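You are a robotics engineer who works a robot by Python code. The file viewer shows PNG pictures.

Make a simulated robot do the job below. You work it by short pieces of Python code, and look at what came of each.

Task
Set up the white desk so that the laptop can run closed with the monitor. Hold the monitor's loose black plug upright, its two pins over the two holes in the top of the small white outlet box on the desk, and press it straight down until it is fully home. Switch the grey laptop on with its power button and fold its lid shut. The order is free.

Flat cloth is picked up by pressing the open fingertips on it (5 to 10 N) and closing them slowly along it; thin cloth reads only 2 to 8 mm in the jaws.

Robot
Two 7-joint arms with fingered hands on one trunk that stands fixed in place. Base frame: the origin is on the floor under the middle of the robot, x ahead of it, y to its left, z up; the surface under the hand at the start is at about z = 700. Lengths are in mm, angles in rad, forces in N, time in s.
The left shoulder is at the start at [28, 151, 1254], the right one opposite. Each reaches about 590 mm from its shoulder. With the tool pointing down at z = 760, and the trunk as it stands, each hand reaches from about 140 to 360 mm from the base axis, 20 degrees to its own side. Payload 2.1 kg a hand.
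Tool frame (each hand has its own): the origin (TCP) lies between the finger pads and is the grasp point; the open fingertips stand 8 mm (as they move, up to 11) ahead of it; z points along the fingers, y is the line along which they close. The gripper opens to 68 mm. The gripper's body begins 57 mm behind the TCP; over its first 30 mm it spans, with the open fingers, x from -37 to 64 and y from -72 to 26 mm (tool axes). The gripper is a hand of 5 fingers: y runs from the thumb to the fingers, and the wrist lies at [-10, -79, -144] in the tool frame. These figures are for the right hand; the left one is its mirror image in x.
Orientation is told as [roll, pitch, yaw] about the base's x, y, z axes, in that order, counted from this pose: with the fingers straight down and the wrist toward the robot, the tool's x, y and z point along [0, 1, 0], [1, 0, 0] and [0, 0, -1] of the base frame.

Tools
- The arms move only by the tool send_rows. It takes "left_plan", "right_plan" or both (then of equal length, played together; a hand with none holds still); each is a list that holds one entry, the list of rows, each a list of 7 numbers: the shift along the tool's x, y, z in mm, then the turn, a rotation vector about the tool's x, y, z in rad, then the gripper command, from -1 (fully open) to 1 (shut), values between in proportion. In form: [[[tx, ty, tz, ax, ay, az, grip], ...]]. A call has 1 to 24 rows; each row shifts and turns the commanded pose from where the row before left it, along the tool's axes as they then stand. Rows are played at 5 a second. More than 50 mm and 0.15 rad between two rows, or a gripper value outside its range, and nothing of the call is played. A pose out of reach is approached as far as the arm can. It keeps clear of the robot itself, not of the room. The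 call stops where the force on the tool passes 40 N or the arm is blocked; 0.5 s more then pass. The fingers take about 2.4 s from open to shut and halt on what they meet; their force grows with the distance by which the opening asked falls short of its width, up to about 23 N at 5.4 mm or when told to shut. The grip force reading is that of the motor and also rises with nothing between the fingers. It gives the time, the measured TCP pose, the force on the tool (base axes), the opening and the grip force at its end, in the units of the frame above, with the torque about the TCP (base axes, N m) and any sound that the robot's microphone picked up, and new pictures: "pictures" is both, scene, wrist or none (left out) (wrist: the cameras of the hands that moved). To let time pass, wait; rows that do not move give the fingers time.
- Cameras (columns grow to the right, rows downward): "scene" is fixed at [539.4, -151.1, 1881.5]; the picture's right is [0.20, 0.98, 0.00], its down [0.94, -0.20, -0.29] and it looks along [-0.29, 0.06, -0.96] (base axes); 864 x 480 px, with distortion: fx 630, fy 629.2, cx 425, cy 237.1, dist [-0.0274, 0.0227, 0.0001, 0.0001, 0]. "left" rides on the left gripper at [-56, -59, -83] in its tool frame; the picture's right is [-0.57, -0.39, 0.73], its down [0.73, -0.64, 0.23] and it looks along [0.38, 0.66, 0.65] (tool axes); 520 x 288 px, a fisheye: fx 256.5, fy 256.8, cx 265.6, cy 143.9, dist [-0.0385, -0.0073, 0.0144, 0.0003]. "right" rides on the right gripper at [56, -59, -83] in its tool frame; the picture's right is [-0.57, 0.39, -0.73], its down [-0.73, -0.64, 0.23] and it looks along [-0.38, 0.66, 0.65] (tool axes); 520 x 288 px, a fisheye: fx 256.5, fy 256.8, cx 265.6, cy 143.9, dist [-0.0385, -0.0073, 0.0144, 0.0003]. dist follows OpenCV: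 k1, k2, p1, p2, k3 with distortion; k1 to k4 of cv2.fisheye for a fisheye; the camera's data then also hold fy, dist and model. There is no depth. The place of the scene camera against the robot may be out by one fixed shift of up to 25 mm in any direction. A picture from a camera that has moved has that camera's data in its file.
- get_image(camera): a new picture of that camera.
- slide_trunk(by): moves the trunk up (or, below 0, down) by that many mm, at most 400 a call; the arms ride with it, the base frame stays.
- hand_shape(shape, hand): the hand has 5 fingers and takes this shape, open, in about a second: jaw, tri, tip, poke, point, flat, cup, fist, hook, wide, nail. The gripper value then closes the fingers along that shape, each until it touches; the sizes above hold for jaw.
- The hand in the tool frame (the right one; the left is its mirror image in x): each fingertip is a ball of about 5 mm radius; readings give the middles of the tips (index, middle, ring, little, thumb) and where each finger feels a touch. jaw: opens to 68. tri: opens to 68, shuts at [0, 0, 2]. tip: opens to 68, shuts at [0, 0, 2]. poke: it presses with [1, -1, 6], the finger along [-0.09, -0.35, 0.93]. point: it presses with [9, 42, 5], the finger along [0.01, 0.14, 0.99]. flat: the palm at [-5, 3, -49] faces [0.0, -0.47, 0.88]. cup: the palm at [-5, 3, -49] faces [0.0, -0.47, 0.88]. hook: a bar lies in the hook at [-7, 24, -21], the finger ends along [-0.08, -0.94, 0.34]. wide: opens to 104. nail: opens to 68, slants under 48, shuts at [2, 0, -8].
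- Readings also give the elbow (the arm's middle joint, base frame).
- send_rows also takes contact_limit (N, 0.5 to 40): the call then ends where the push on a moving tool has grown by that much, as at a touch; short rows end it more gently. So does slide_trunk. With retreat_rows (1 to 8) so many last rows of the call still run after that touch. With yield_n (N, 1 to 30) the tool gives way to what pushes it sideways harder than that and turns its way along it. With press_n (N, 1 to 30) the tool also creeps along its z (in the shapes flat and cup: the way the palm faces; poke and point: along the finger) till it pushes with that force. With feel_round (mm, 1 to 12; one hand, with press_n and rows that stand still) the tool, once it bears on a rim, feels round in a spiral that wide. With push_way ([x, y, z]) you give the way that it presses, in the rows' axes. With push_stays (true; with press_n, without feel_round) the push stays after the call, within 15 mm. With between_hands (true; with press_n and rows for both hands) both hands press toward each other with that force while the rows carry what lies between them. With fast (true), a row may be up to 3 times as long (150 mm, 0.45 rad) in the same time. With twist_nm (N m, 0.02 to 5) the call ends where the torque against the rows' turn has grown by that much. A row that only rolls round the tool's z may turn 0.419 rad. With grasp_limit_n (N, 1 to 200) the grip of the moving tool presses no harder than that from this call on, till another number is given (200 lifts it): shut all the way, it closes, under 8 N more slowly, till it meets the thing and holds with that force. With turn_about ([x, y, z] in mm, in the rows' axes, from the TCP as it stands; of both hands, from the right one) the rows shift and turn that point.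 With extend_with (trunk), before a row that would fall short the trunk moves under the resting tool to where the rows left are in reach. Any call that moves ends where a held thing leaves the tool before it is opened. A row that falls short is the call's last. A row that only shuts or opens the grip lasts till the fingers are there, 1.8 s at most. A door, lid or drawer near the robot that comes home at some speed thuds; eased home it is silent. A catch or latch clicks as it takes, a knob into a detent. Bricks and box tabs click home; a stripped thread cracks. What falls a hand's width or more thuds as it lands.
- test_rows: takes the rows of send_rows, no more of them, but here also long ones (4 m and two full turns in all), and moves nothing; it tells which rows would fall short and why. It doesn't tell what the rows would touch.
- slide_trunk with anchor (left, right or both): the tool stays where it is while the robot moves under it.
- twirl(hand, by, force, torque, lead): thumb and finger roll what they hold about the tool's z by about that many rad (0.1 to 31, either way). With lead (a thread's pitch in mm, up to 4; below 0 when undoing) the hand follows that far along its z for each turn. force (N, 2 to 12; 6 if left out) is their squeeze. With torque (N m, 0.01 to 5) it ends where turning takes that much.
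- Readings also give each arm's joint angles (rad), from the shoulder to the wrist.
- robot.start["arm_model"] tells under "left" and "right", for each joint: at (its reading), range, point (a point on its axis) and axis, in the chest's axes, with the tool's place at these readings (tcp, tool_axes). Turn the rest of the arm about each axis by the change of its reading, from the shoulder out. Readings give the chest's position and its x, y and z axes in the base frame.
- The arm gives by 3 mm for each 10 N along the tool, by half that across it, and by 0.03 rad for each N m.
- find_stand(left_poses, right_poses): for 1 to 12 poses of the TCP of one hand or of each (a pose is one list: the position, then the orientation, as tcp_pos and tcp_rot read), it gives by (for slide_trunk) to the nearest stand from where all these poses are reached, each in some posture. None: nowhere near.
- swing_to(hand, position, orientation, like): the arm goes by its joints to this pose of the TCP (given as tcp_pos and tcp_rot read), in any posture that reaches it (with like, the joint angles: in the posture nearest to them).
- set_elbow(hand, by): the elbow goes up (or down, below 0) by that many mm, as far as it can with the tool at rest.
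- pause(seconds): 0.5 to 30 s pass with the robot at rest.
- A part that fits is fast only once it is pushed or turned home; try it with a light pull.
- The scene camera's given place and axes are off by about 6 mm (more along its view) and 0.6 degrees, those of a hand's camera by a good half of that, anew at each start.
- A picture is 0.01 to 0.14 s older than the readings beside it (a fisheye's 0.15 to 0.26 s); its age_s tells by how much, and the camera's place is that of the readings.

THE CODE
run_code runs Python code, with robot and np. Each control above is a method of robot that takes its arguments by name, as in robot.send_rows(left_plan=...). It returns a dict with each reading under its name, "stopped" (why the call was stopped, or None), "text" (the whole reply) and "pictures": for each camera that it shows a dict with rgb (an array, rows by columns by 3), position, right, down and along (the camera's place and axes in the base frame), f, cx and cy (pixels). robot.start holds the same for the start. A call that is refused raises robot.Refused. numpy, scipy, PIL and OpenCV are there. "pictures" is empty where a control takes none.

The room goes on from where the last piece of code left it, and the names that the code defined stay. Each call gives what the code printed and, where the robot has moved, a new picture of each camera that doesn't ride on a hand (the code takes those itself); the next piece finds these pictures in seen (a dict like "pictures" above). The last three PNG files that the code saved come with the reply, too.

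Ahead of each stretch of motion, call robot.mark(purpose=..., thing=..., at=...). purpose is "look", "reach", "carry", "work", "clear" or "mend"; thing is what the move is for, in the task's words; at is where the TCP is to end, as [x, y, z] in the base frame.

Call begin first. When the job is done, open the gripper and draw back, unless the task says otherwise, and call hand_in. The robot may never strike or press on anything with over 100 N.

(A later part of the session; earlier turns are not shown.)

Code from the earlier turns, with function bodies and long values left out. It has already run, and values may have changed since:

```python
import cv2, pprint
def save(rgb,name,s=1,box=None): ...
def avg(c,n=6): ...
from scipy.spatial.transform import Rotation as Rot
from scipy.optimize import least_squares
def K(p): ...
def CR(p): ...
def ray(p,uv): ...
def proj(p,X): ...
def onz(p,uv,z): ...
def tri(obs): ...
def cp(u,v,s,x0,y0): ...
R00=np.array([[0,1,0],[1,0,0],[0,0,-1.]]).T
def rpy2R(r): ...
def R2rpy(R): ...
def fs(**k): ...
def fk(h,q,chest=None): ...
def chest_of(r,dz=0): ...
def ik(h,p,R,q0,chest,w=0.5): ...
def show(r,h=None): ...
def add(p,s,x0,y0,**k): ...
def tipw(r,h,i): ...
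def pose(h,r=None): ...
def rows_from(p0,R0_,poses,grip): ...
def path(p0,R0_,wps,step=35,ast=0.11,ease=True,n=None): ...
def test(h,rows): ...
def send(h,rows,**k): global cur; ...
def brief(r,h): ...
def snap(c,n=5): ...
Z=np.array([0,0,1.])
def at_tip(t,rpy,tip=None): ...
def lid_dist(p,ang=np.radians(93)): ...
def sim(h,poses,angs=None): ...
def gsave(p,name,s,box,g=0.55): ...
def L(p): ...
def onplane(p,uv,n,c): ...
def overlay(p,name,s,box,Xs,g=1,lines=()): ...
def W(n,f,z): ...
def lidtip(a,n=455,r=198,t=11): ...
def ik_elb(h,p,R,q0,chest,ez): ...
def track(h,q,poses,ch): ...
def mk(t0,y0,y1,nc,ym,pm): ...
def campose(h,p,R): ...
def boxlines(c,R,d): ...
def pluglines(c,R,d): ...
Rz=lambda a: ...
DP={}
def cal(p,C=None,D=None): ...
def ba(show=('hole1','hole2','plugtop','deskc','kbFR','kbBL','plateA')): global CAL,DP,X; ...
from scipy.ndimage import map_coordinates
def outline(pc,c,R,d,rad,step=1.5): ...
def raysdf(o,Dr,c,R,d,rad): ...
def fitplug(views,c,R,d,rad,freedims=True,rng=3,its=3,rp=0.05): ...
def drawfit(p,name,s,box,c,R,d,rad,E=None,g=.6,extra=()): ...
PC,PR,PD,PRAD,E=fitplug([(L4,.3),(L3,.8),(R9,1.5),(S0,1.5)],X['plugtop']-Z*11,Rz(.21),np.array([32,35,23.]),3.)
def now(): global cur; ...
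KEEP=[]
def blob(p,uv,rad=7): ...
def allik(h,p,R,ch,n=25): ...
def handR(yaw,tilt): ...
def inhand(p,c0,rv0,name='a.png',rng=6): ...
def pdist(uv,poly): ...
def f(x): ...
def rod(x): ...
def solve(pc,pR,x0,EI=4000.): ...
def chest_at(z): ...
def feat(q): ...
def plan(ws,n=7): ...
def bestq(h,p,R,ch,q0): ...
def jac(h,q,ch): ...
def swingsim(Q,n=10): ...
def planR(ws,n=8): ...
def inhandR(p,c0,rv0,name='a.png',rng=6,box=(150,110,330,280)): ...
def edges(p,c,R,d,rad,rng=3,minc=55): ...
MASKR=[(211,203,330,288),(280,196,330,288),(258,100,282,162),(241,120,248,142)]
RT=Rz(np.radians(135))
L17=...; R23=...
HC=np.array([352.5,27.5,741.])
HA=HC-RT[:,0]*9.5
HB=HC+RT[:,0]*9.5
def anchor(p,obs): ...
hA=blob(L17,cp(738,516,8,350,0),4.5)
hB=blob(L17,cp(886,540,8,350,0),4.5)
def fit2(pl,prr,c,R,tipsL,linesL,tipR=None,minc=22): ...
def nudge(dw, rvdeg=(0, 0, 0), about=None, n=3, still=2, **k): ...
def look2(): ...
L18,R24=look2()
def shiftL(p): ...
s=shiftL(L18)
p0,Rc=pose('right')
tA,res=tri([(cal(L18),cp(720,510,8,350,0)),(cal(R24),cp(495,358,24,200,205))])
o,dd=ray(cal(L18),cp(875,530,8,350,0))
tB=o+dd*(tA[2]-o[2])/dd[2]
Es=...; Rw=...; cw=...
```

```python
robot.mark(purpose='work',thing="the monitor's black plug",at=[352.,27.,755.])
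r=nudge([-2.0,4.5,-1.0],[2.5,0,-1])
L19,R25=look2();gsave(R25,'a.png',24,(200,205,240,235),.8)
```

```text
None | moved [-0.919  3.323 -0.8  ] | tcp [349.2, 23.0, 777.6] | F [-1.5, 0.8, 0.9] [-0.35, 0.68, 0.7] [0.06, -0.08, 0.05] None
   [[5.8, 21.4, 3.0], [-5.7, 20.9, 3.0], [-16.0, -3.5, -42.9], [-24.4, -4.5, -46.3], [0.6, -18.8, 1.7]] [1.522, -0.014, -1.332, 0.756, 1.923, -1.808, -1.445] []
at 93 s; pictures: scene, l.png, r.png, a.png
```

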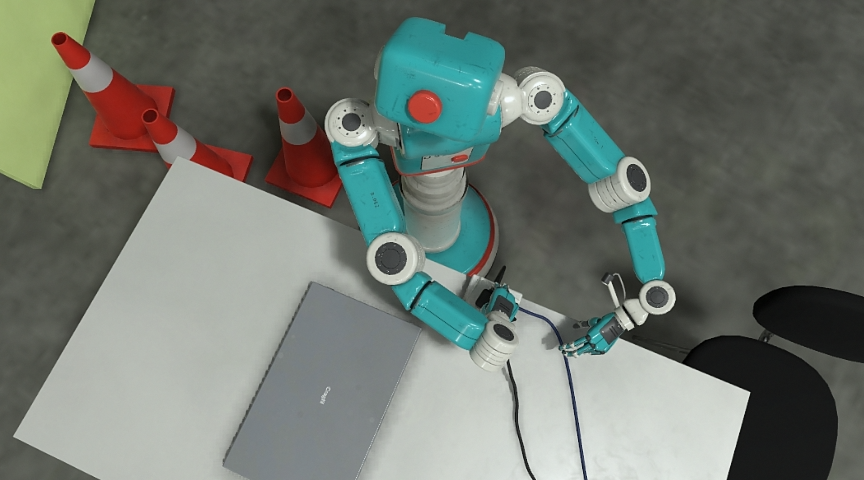

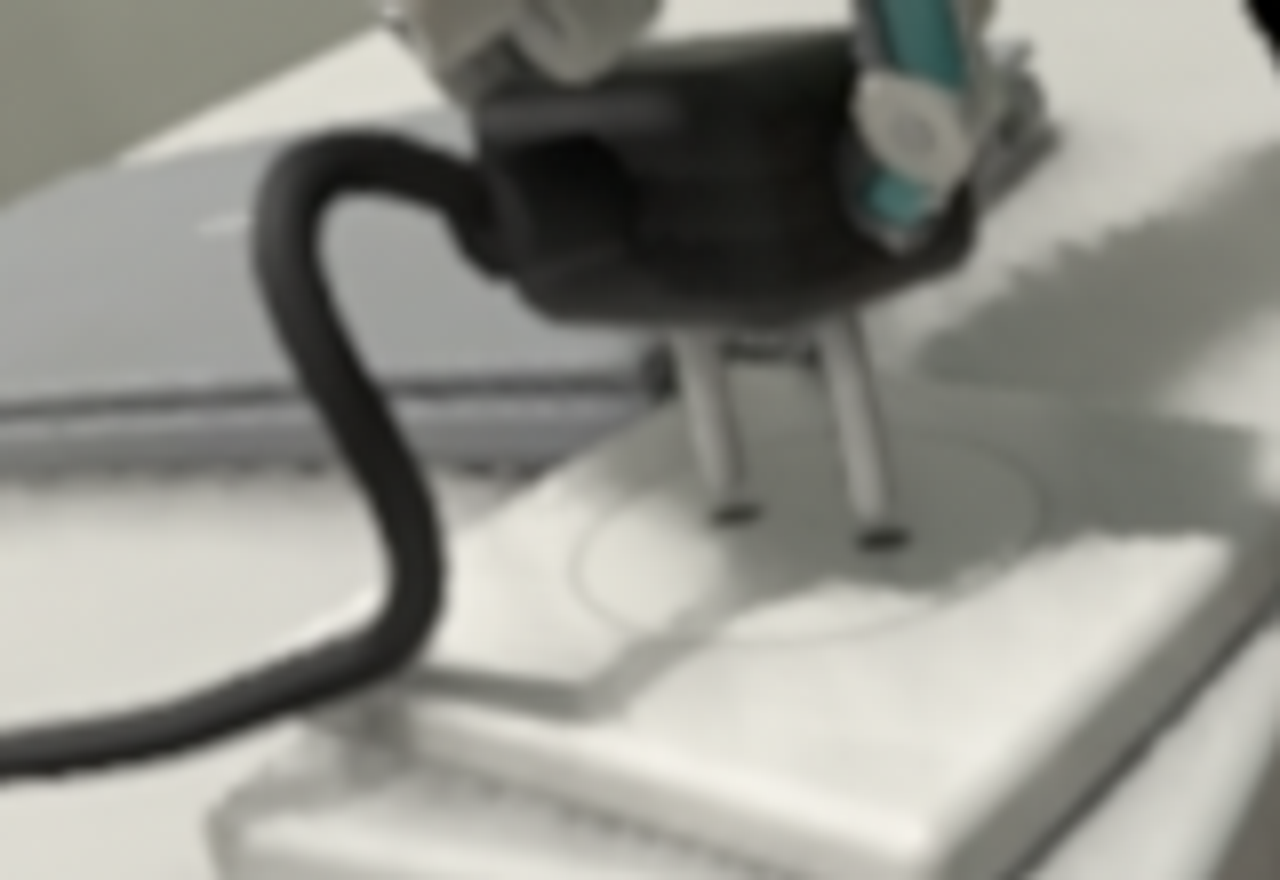

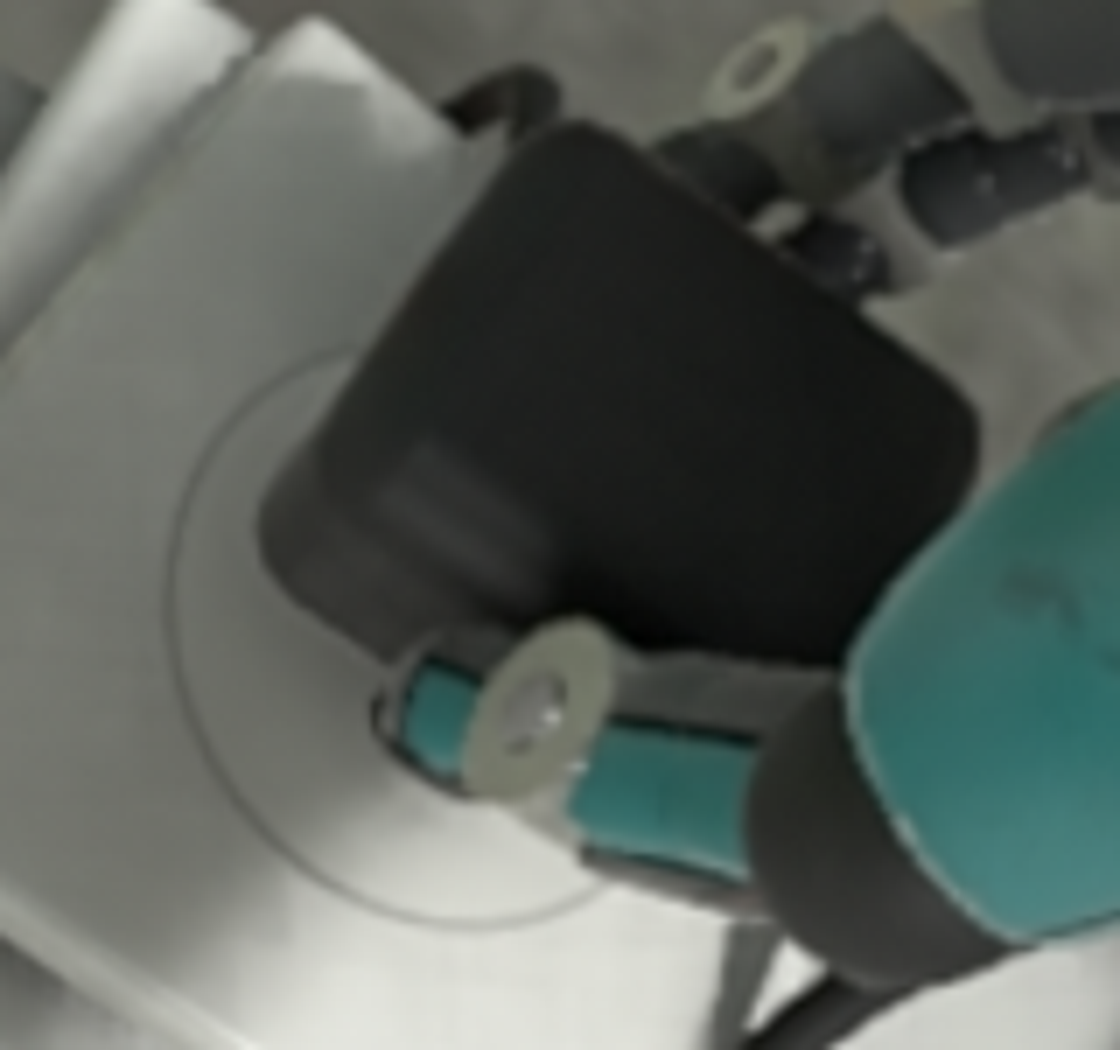

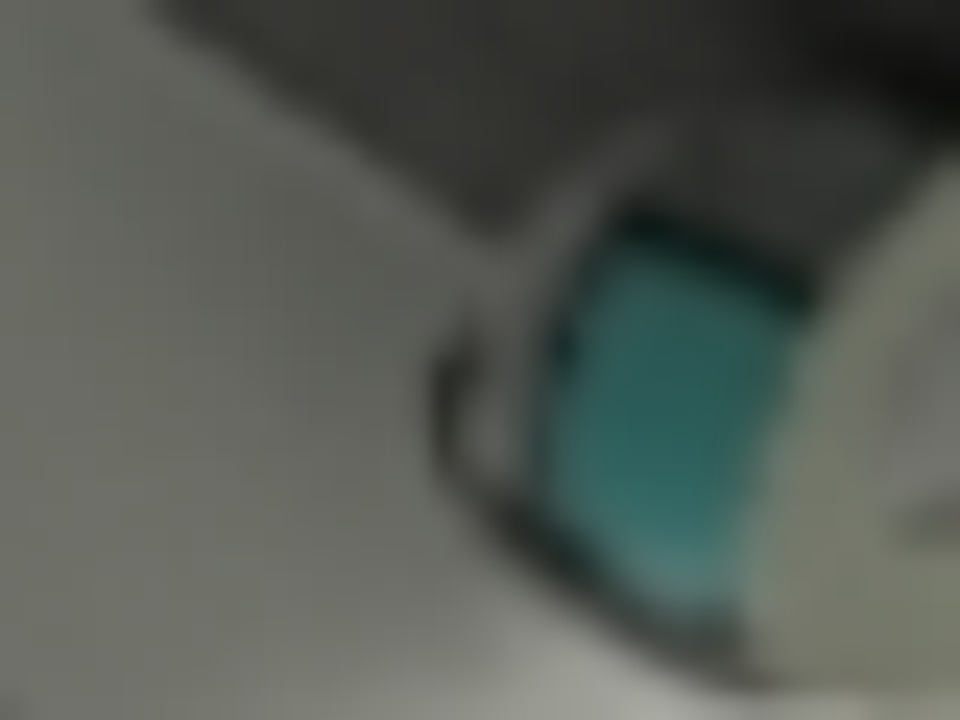

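```python
def ringfit(p,rad=None,rng=8):
    g=p['rgb'].mean(2);c=HC.copy();r_=rad or 26.
    for it in range(3):
        Y=[]
        for th in np.arange(0,2*np.pi,.06):
            e=np.array([np.cos(th),np.sin(th),0]);w=[3,1.5,1][it];rs=np.arange(r_-w-1.5,r_+w+1.5,.125)
            uv=proj(cal(p),c+rs[:,None]*e);pr_=map_coordinates(g,[uv[:,1],uv[:,0]],order=3,mode='nearest')
            d=np.minimum(pr_[:-24],pr_[24:])-pr_[12:-12];k=d.argmax()
            if d[k]>8 and pr_[k+12]>50 and abs(pr_[k]-pr_[k+24])<10:
                k2=k+6+pr_[k+6:k+19].argmin();Y.append(c+rs[k2]*e)
        Y=np.array(Y);s=least_squares(lambda x:np.linalg.norm(Y[:,:2]-x[:2],axis=1)-(rad or x[2]),np.r_[c[:2],r_],loss='cauchy',f_scale=.15)
        c[:2]=s.x[:2];r_=rad or s.x[2]
    return c,r_,len(Y)
print(ringfit(R23),ringfit(R24));RR_=ringfit(R24)[1]
def anchor_ring(p):
    DP.pop(id(p),None);c,_,n=ringfit(p,RR_);DP[id(p)]=np.r_[CR(p).T@(HC-c),0,0,0];KEEP.append(p);print('ring shift',HC-c,n)
anchor_ring(R25);print((proj(cal(R25),HA)[0]+.5-[200,205])*24)
s=shiftL(L19);anchor(L19,[(HA,hA+s),(HB,hB+s)]);L19['mask']=L18['mask']+[(350,0,436,12)];R25['mask']=MASKR+[(205,140,240,184)]
cw,Rw,tipm,Es=fit2(L19,R25,cw+RT@[-2,4.5,-.5],Rw,[cp(724,495,8,350,0),cp(872,520,8,350,0)],[cp(700,345,8,350,0),cp(838,328,8,350,0)])
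drawfit(L19,'l.png',10,(390,0,490,80),cw,Rw,PD,PRAD,Es[0],extra=[HA,HB,HA+Z*10,HB+Z*10,HA+Z*25,HB+Z*25])
drawfit(R25,'r.png',8,(185,125,315,235),cw,Rw,PD,PRAD,Es[1],g=.8,extra=[HA,HA+Z*10])
```

```text
(array([352.489,  27.595, 741.   ]), np.float64(25.04641141843911), 52) (array([352.521,  27.659, 741.   ]), np.float64(25.109172260791137), 51)
ring shift [ 0.373 -0.901  0.   ] 46
[545.992 421.166]
cost 7.3 [37, 43] [ 0.709 -0.467] | tips-holes (along pins, away from cord, up) [-0.147 -0.947  2.528] | turn deg [-9.095 -0.734 -1.264]
at 93 s; pictures: l.png, r.png
```

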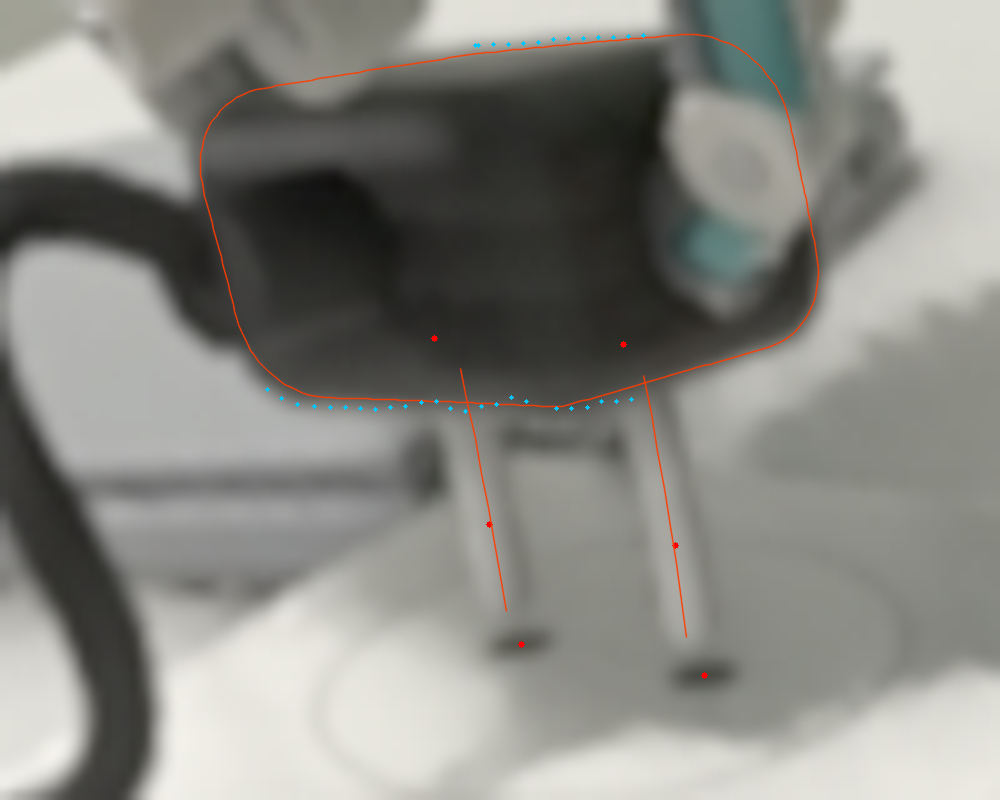

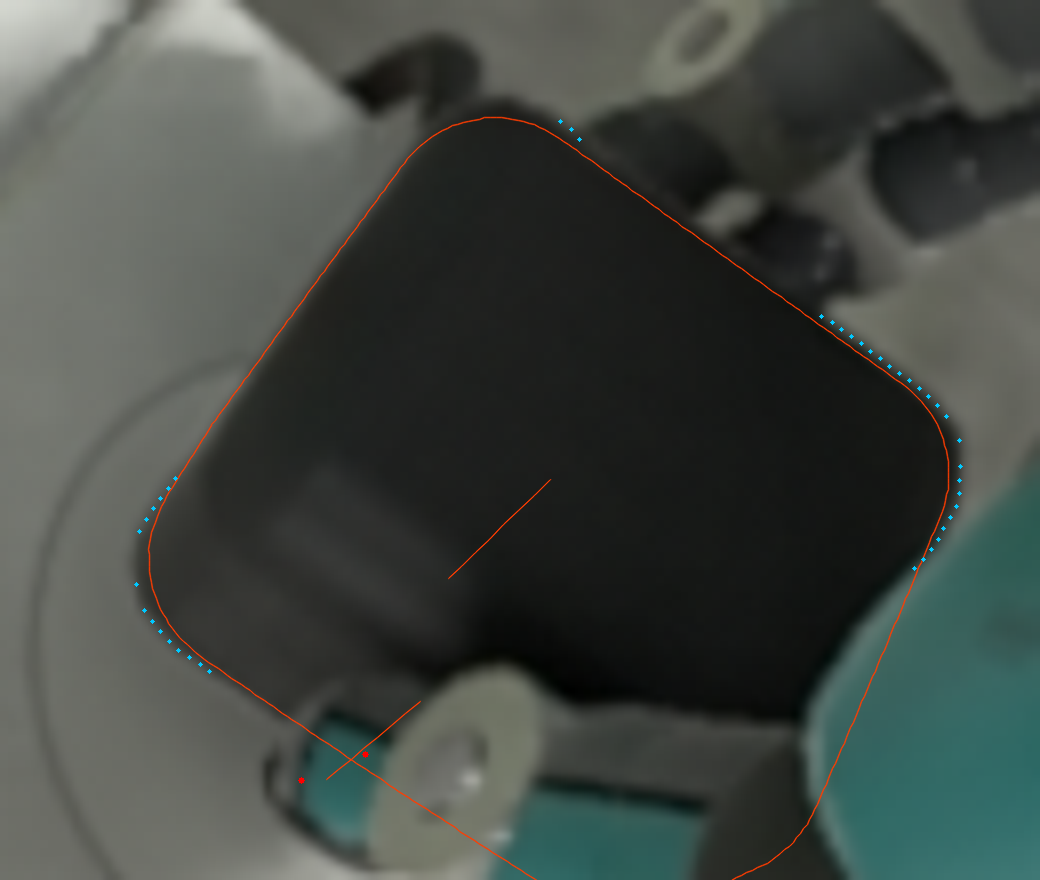

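```python
p0,Rc=pose('right')
ps=[(p0+RT@np.array(d),Rc) for d in [(0,1.3,-1.2),(0,2.3,-2.5),(0,2.3,-3.8),(0,2.0,-5.0),(0,1.5,-6.0)]]
r=send('right',rows_from(p0,Rc,ps,1)+[[0,0,0,0,0,0,1]]*2,contact_limit=5);brief(r,'right');print(RT.T@(pose('right')[0]-p0))
L20,R26=look2()
```

```text
stopped None t 94.6
   right_tcp_pos [346.9, 19.6, 771.8]
   right_tcp_rot [0.263, -0.022, 2.358]
   right_force [-0.4, 1.4, 1.1]
   right_mean force [-0.67, 1.25, 1.1]
   right_ft_torque [0.01, -0.09, -0.01]
   right_finger_gap 24.3
   right_gripper_force 22.4
   right_shape tri
   right_fingertips [[5.8, 21.4, 3.0], [-5.7, 20.9, 3.0], [-16.0, -3.5, -42.9], [-24.4, -4.5, -46.3], [0.6, -18.8, 1.7]]
   right_touch [[4.9, 18.5, 2.7], [-6.0, 18.9, 2.2], None, None, [-0.2, -17.6, 2.3]]
   right_joint angles [1.504, 0.003, -1.332, 0.792, 1.916, -1.792, -1.435]
   right_elbow [270.0, -129.5, 913.1]
   right joints allow a turn about the tool's z of [3.84, -0.175]
   chest position [44.0, 1.7, 964.9]
[-0.778  4.031 -5.8  ]
at 95 s; pictures: scene, l.png, r.png
```

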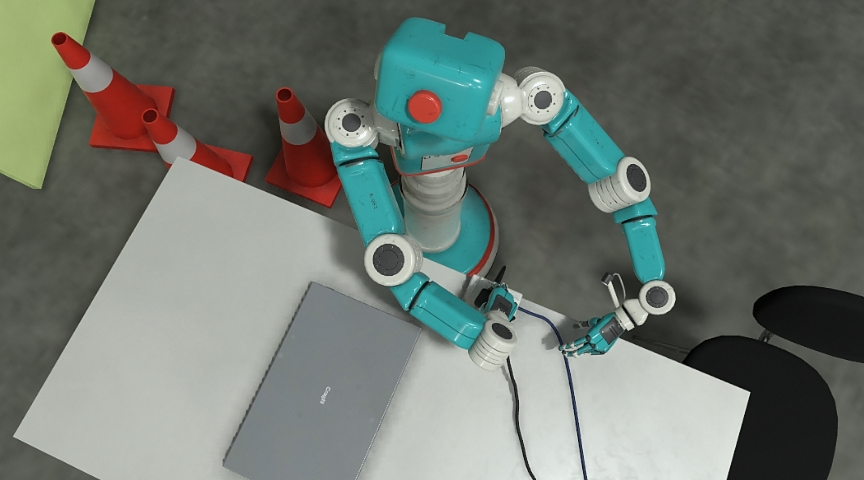

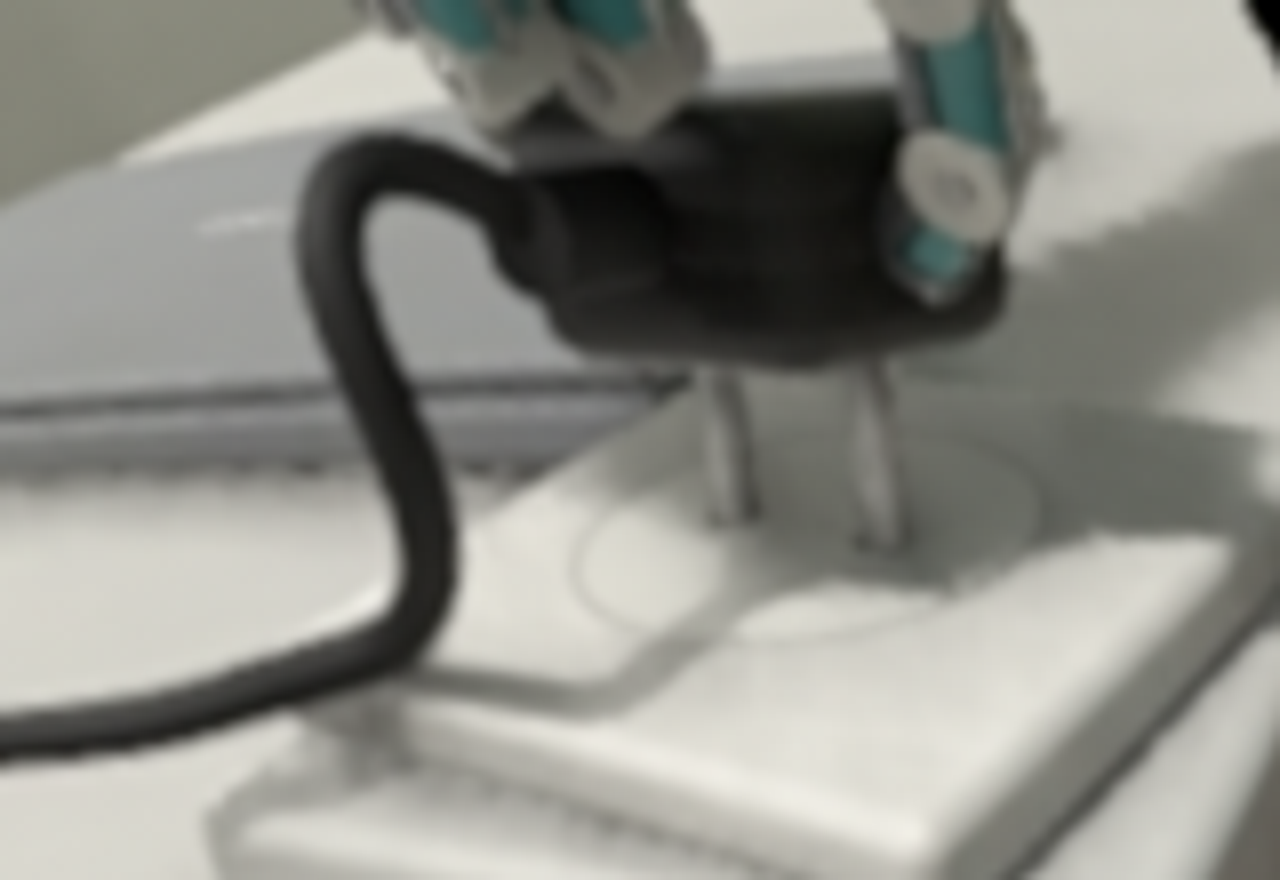

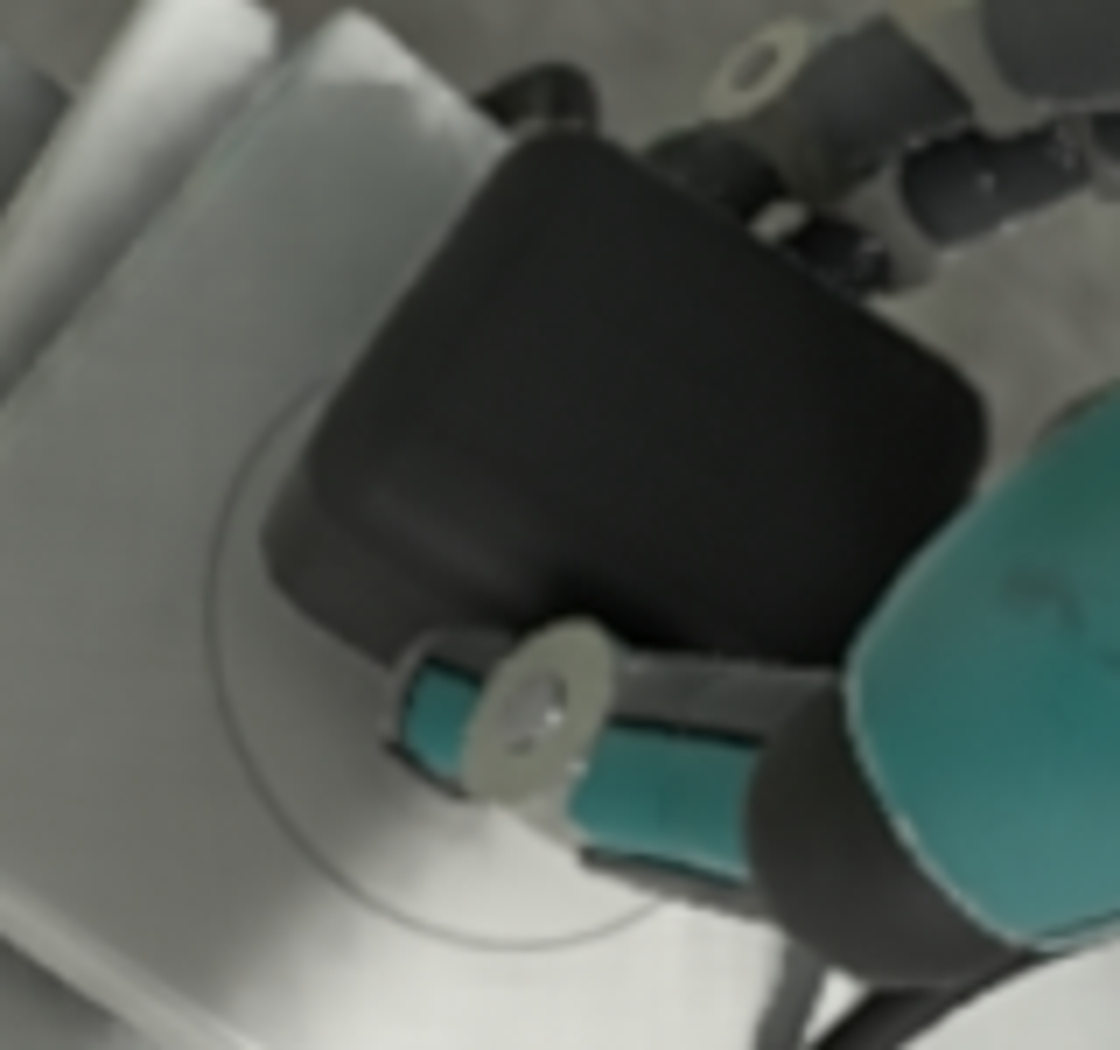

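```python
def measure(pl,prr,c,R,lines=(None,None),lmask=None):
    anchor_ring(prr);s=shiftL(pl);anchor(pl,[(HA,hA+s),(HB,hB+s)]);prr['mask']=MASKR+[(205,140,240,184)]
    pl['mask']=lmask or []
    out=fit2(pl,prr,c,R,[None,None],lines);print('centre',RT.T@(out[0]-HC))
    drawfit(pl,'l.png',10,(390,5,490,85),out[0],out[1],PD,PRAD,out[3][0],extra=[HA,HB])
    drawfit(prr,'r.png',8,(185,125,315,235),out[0],out[1],PD,PRAD,out[3][1],g=.8,extra=[HA]);return out
cw,Rw,tipm,Es=measure(L20,R26,cw+RT@[0,3,-5.8],RT@Rot.from_euler('x',-15,degrees=True).as_matrix(),[cp(722,385,8,350,0),cp(868,375,8,350,0)],[(458,0,520,40),(350,0,420,42),(350,0,440,18)])
```

```text
ring shift [-0.276 -0.331  0.   ] 43
cost 6.9 [46, 38] [0.538 0.   ] | tips-holes (along pins, away from cord, up) [ 0.096 -0.564 -1.742] | turn deg [-13.367   0.693   0.072]
centre [ 0.46   6.556 28.221]
at 95 s; pictures: l.png, r.png
```

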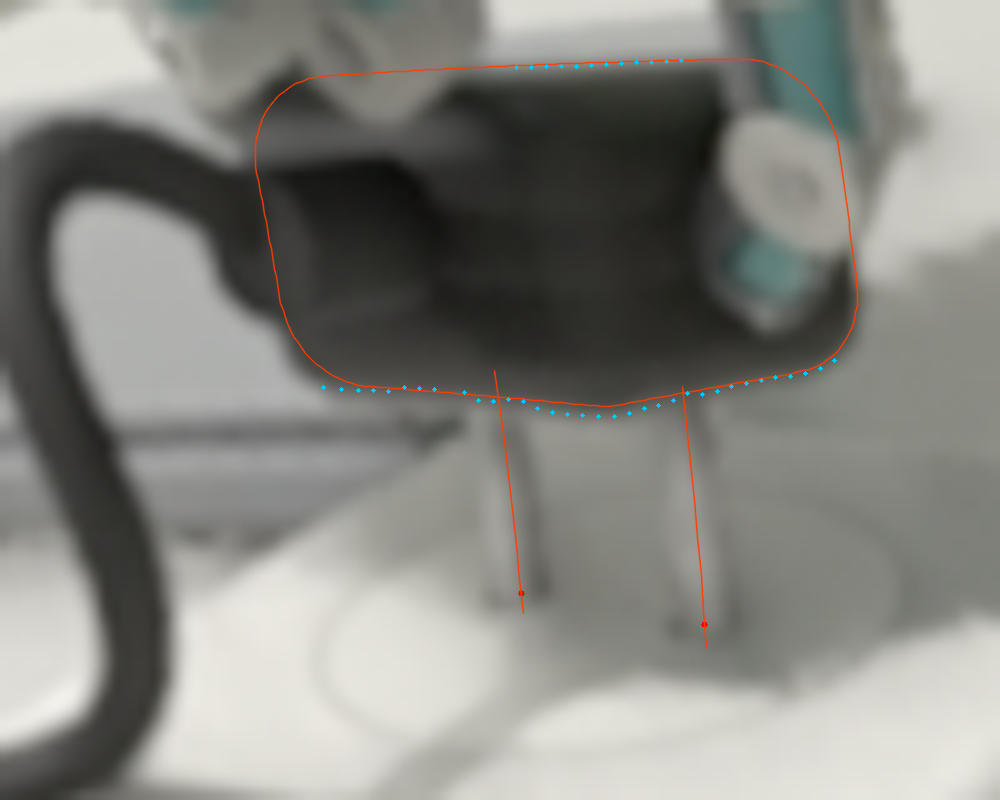

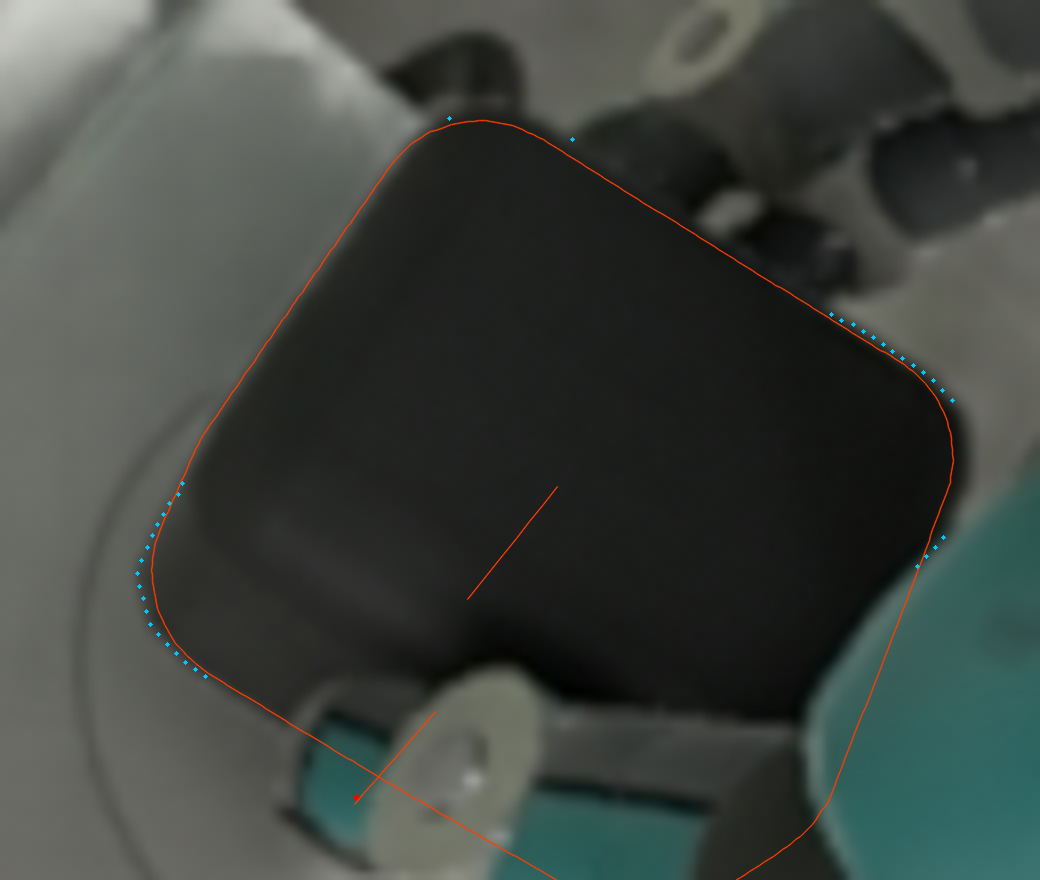

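```python
p0,Rc=pose('right')
ps=[(p0+RT@np.array(d),Rc) for d in [(0,-1,-1.8),(0,-2.6,-3.2),(-.1,-4.5,-4.4),(-.2,-6.2,-5.6),(-.3,-7.3,-7.0),(-.3,-7.6,-8.5)]]
r=send('right',rows_from(p0,Rc,ps,1)+[[0,0,0,0,0,0,1]]*2,contact_limit=12);brief(r,'right');print(RT.T@(pose('right')[0]-p0))
L21,R27=look2()
```

```text
stopped None t 96.4
   right_tcp_pos [354.4, 26.9, 763.4]
   right_tcp_rot [0.265, -0.024, 2.36]
   right_force [-2.7, -1.3, 7.5]
   right_mean force [-2.52, -0.89, 6.73]
   right_ft_torque [0.03, 0.01, 0.11]
   right_finger_gap 24.7
   right_gripper_force 22.8
   right_shape tri
   right_fingertips [[5.9, 21.1, 2.1], [-5.7, 20.9, 3.0], [-16.0, -3.5, -42.9], [-24.4, -4.5, -46.3], [1.0, -18.4, 1.6]]
   right_touch [[6.4, 19.6, 2.3], [-5.1, 18.9, 2.2], None, None, [0.7, -17.0, 2.4]]
   right_joint angles [1.545, -0.101, -1.45, 0.567, 1.997, -1.785, -1.566]
   right_elbow [267.7, -99.3, 925.9]
   right joints allow a turn about the tool's z of [3.665, 0.0]
   chest position [41.7, 2.2, 962.9]
[ -0.141 -10.465  -8.4  ]
at 96 s; pictures: scene, l.png, r.png
```

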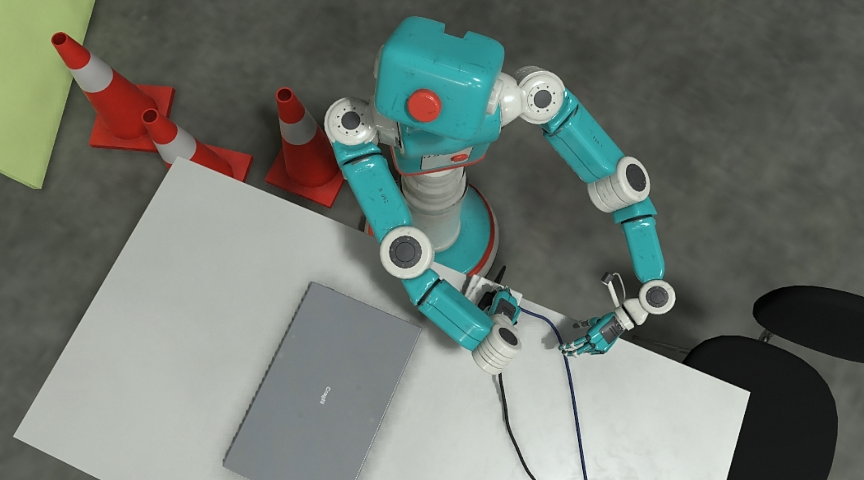

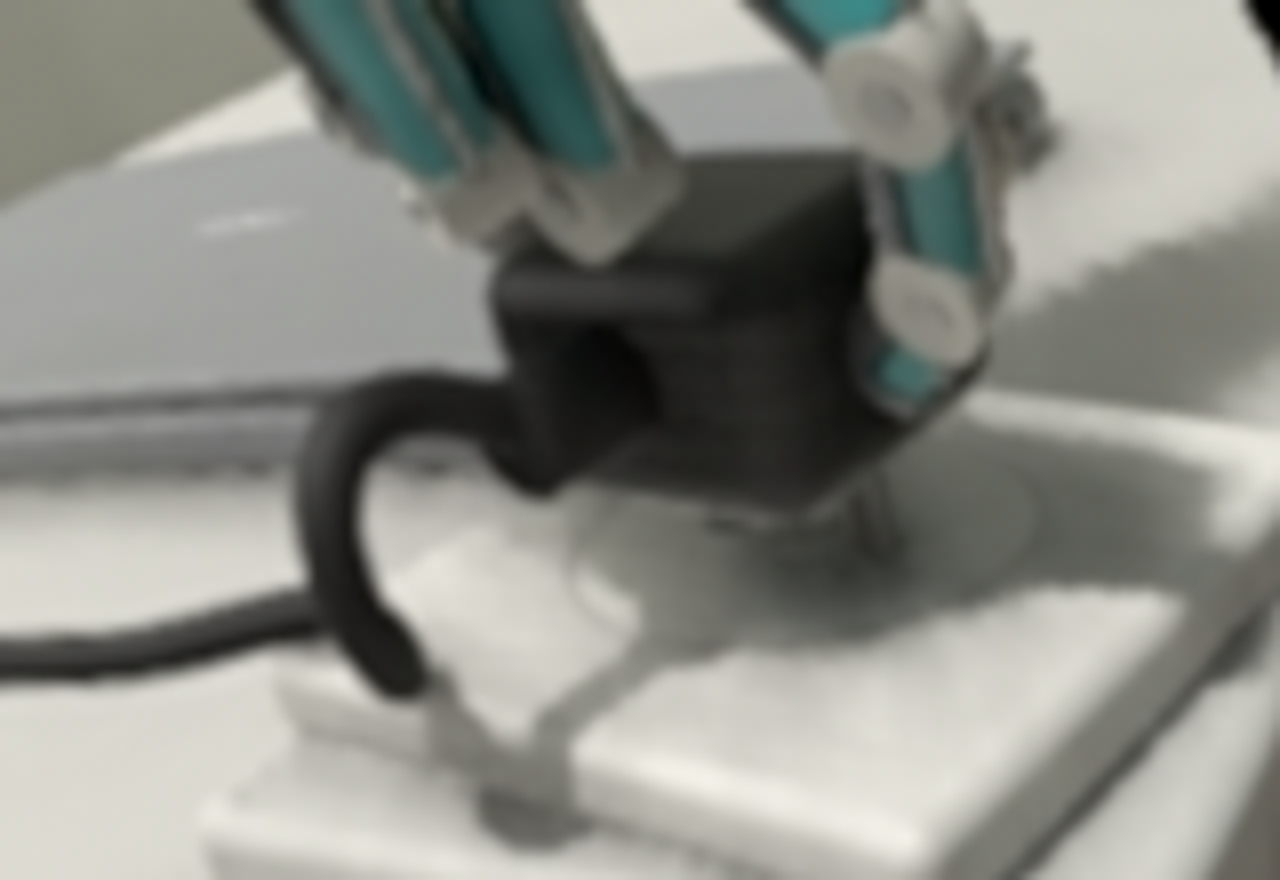

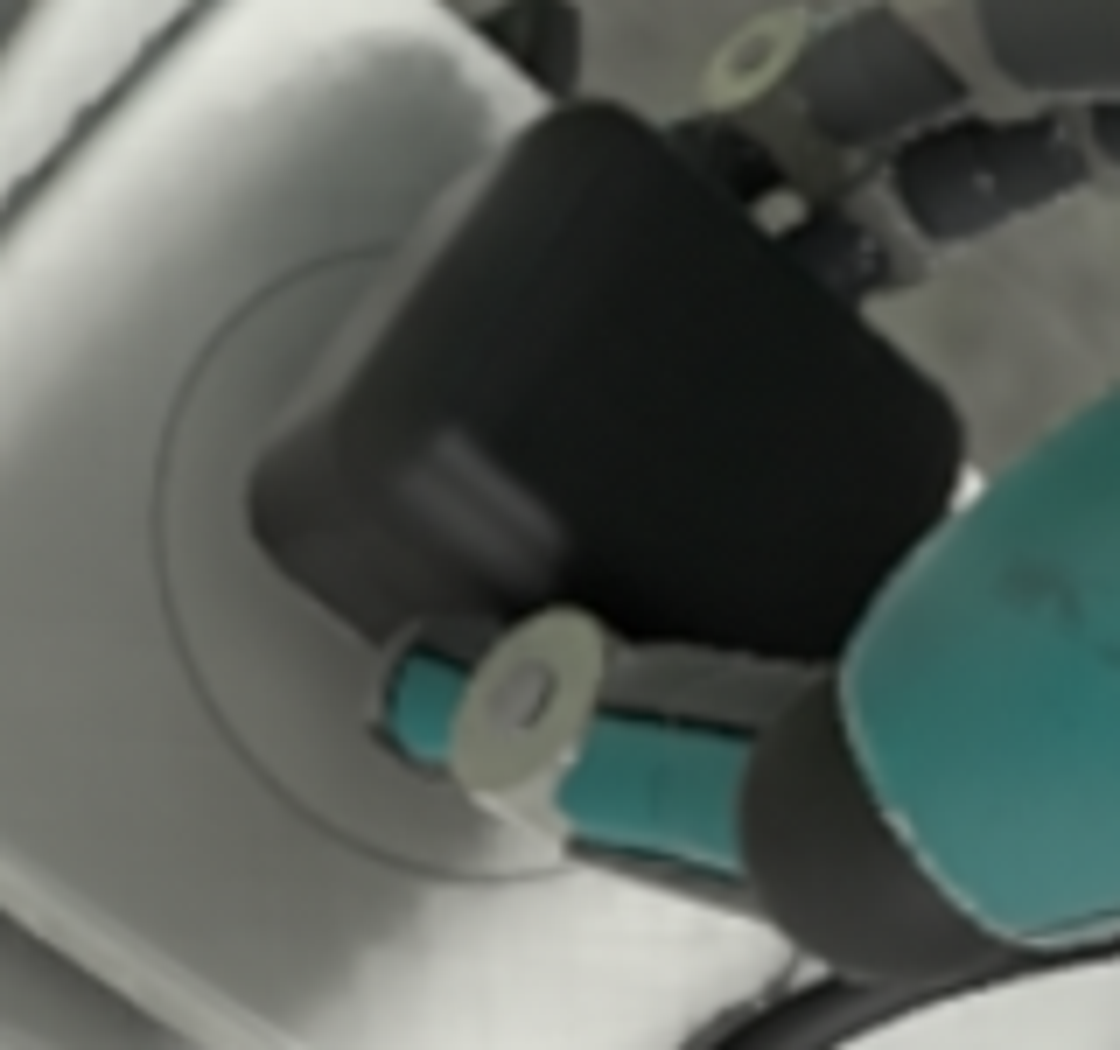

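```python
cw,Rw,tipm,Es=measure(L21,R27,HC+RT@[0,-1.5,21],RT@Rot.from_euler('x',3,degrees=True).as_matrix(),[None,cp(870,490,8,350,0)],[(455,0,520,54),(350,0,420,64),(350,0,438,32)])
off=RT.T@(cw-HC)
if abs(off[0])<2.5 and abs(off[1])<3.5:
    p0,Rc=pose('right')
    ps=[(p0+RT@np.array([-off[0]*.6*min(1,k/2),-off[1]*.8*min(1,k/2),-1.5*k]),Rc) for k in range(1,15)]
    r=send('right',rows_from(p0,Rc,ps,1),contact_limit=22);brief(r,'right');print(RT.T@(pose('right')[0]-p0))
    L22,R28=look2()
```

```text
ring shift [ 0.019 -0.394  0.   ] 33
cost 5.7 [40, 55] [0.294 0.002] | tips-holes (along pins, away from cord, up) [ 0.686  0.777 -9.445] | turn deg [ 1.589 -1.915  0.142]
centre [-0.342 -0.078 21.324]
stopped None t 99.7
   right_tcp_pos [353.5, 26.0, 751.2]
   right_tcp_rot [0.264, -0.029, 2.362]
   right_force [-1.5, -3.4, 24.4]
   right_ft_torque [0.03, 0.05, 0.14]
   right_finger_gap 25.5
   right_gripper_force 23.3
   right_shape tri
   right_fingertips [[5.9, 22.9, 2.2], [-4.9, 21.4, 2.3], [-16.0, -3.5, -42.9], [-24.4, -4.5, -46.3], [1.9, -17.2, 0.4]]
   right_touch [[6.5, 20.4, 2.4], [-4.7, 19.1, 0.7], None, None, [1.7, -16.3, 1.9]]
   right_joint angles [1.524, -0.187, -1.459, 0.38, 1.967, -1.803, -1.677]
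   right_elbow [263.6, -84.6, 920.9]
   right joints allow a turn about the tool's z of [3.665, 0.0]
   chest position [40.2, 1.0, 965.1]
   heard snap
[ -0.      1.273 -12.2  ]
at 100 s; pictures: scene, l.png, r.png
```

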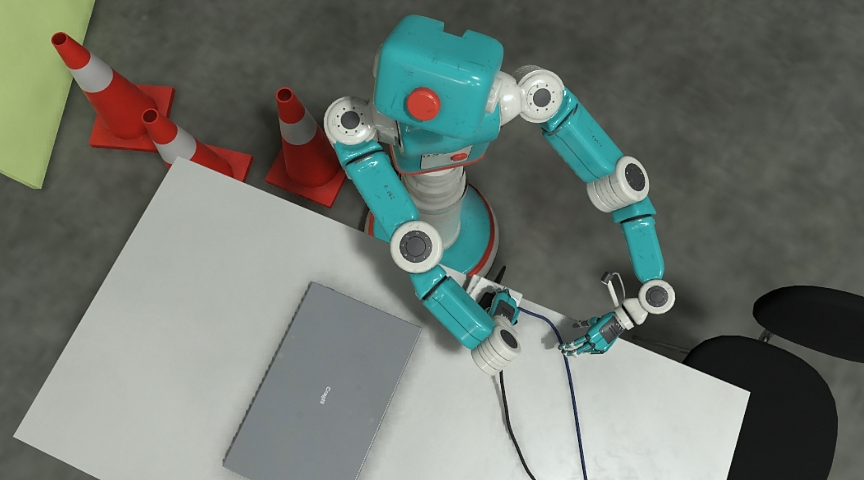

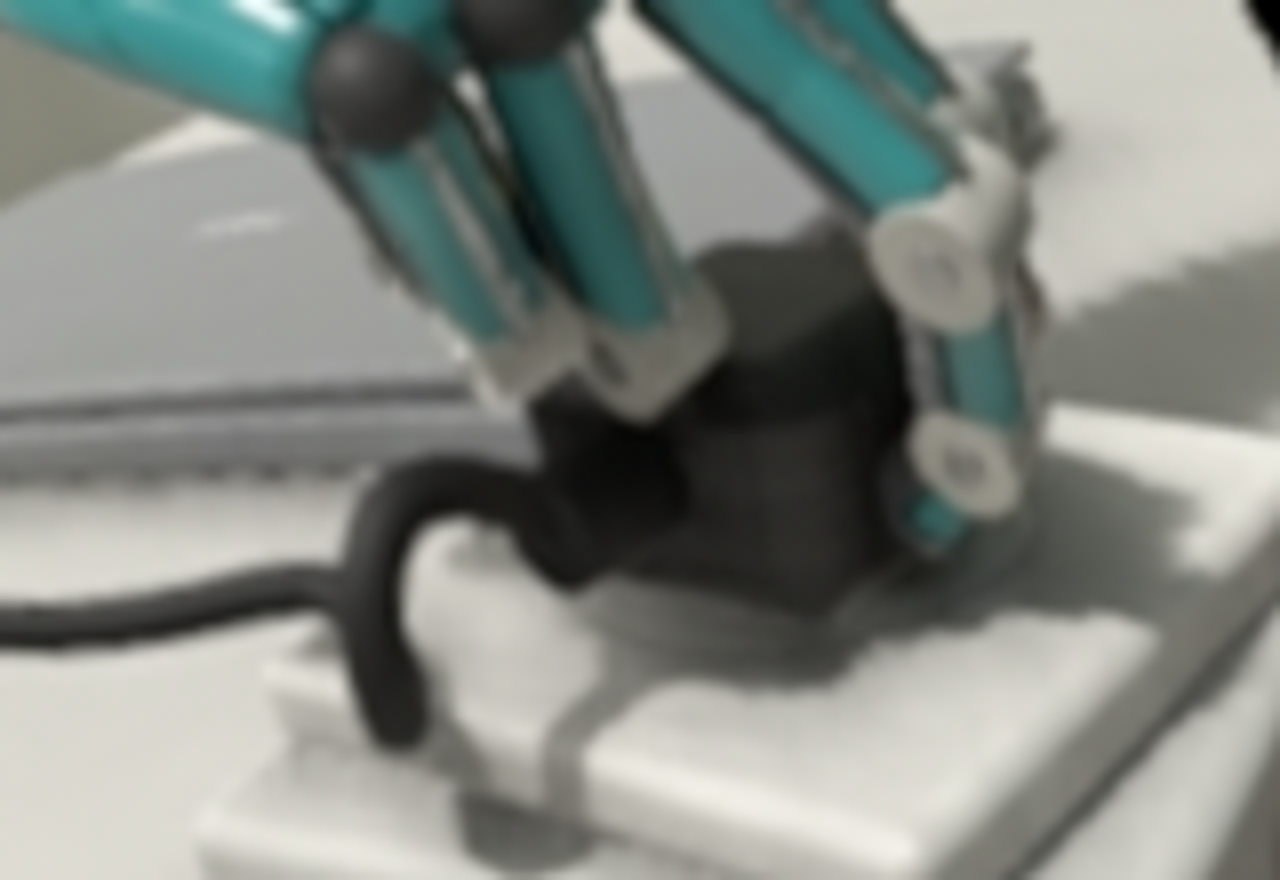

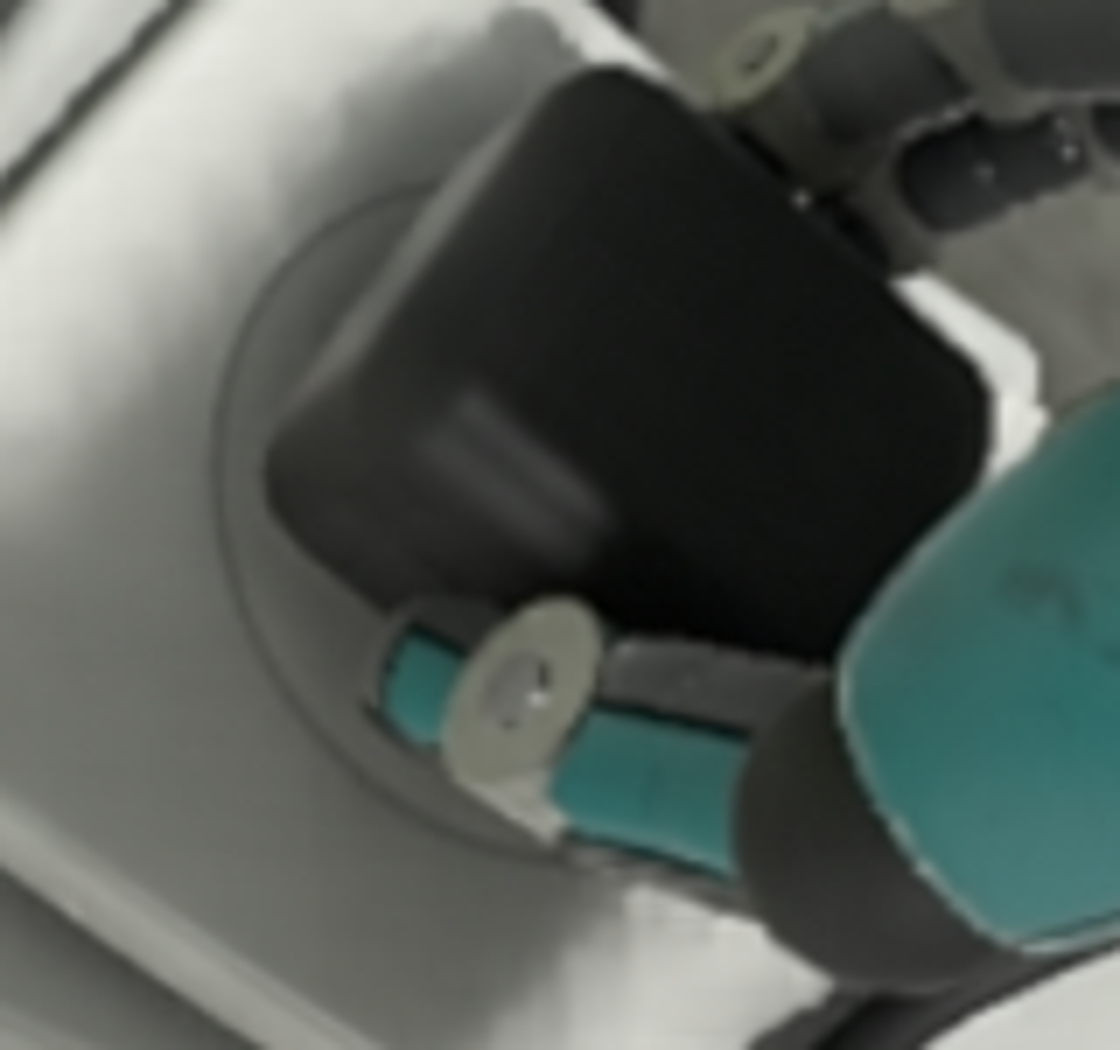

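```python
cw,Rw,tipm,Es=measure(L22,R28,HC+RT@[0,0,12.2],RT,[None,None],[(456,0,520,80),(350,0,426,78),(350,0,439,54),(450,0,520,36)])
drawfit(L22,'a.png',10,(390,15,490,95),HC+[0,0,11.6],RT,PD,PRAD)
```

```text
ring shift [-0.102 -1.903  0.   ] 19
cost 10.1 [23, 55] [0.39 0.  ] | tips-holes (along pins, away from cord, up) [  0.523   0.746 -17.782] | turn deg [ 0.618 -1.052  0.067]
centre [-0.042  0.414 13.011]
at 100 s; pictures: l.png, r.png, a.png
```

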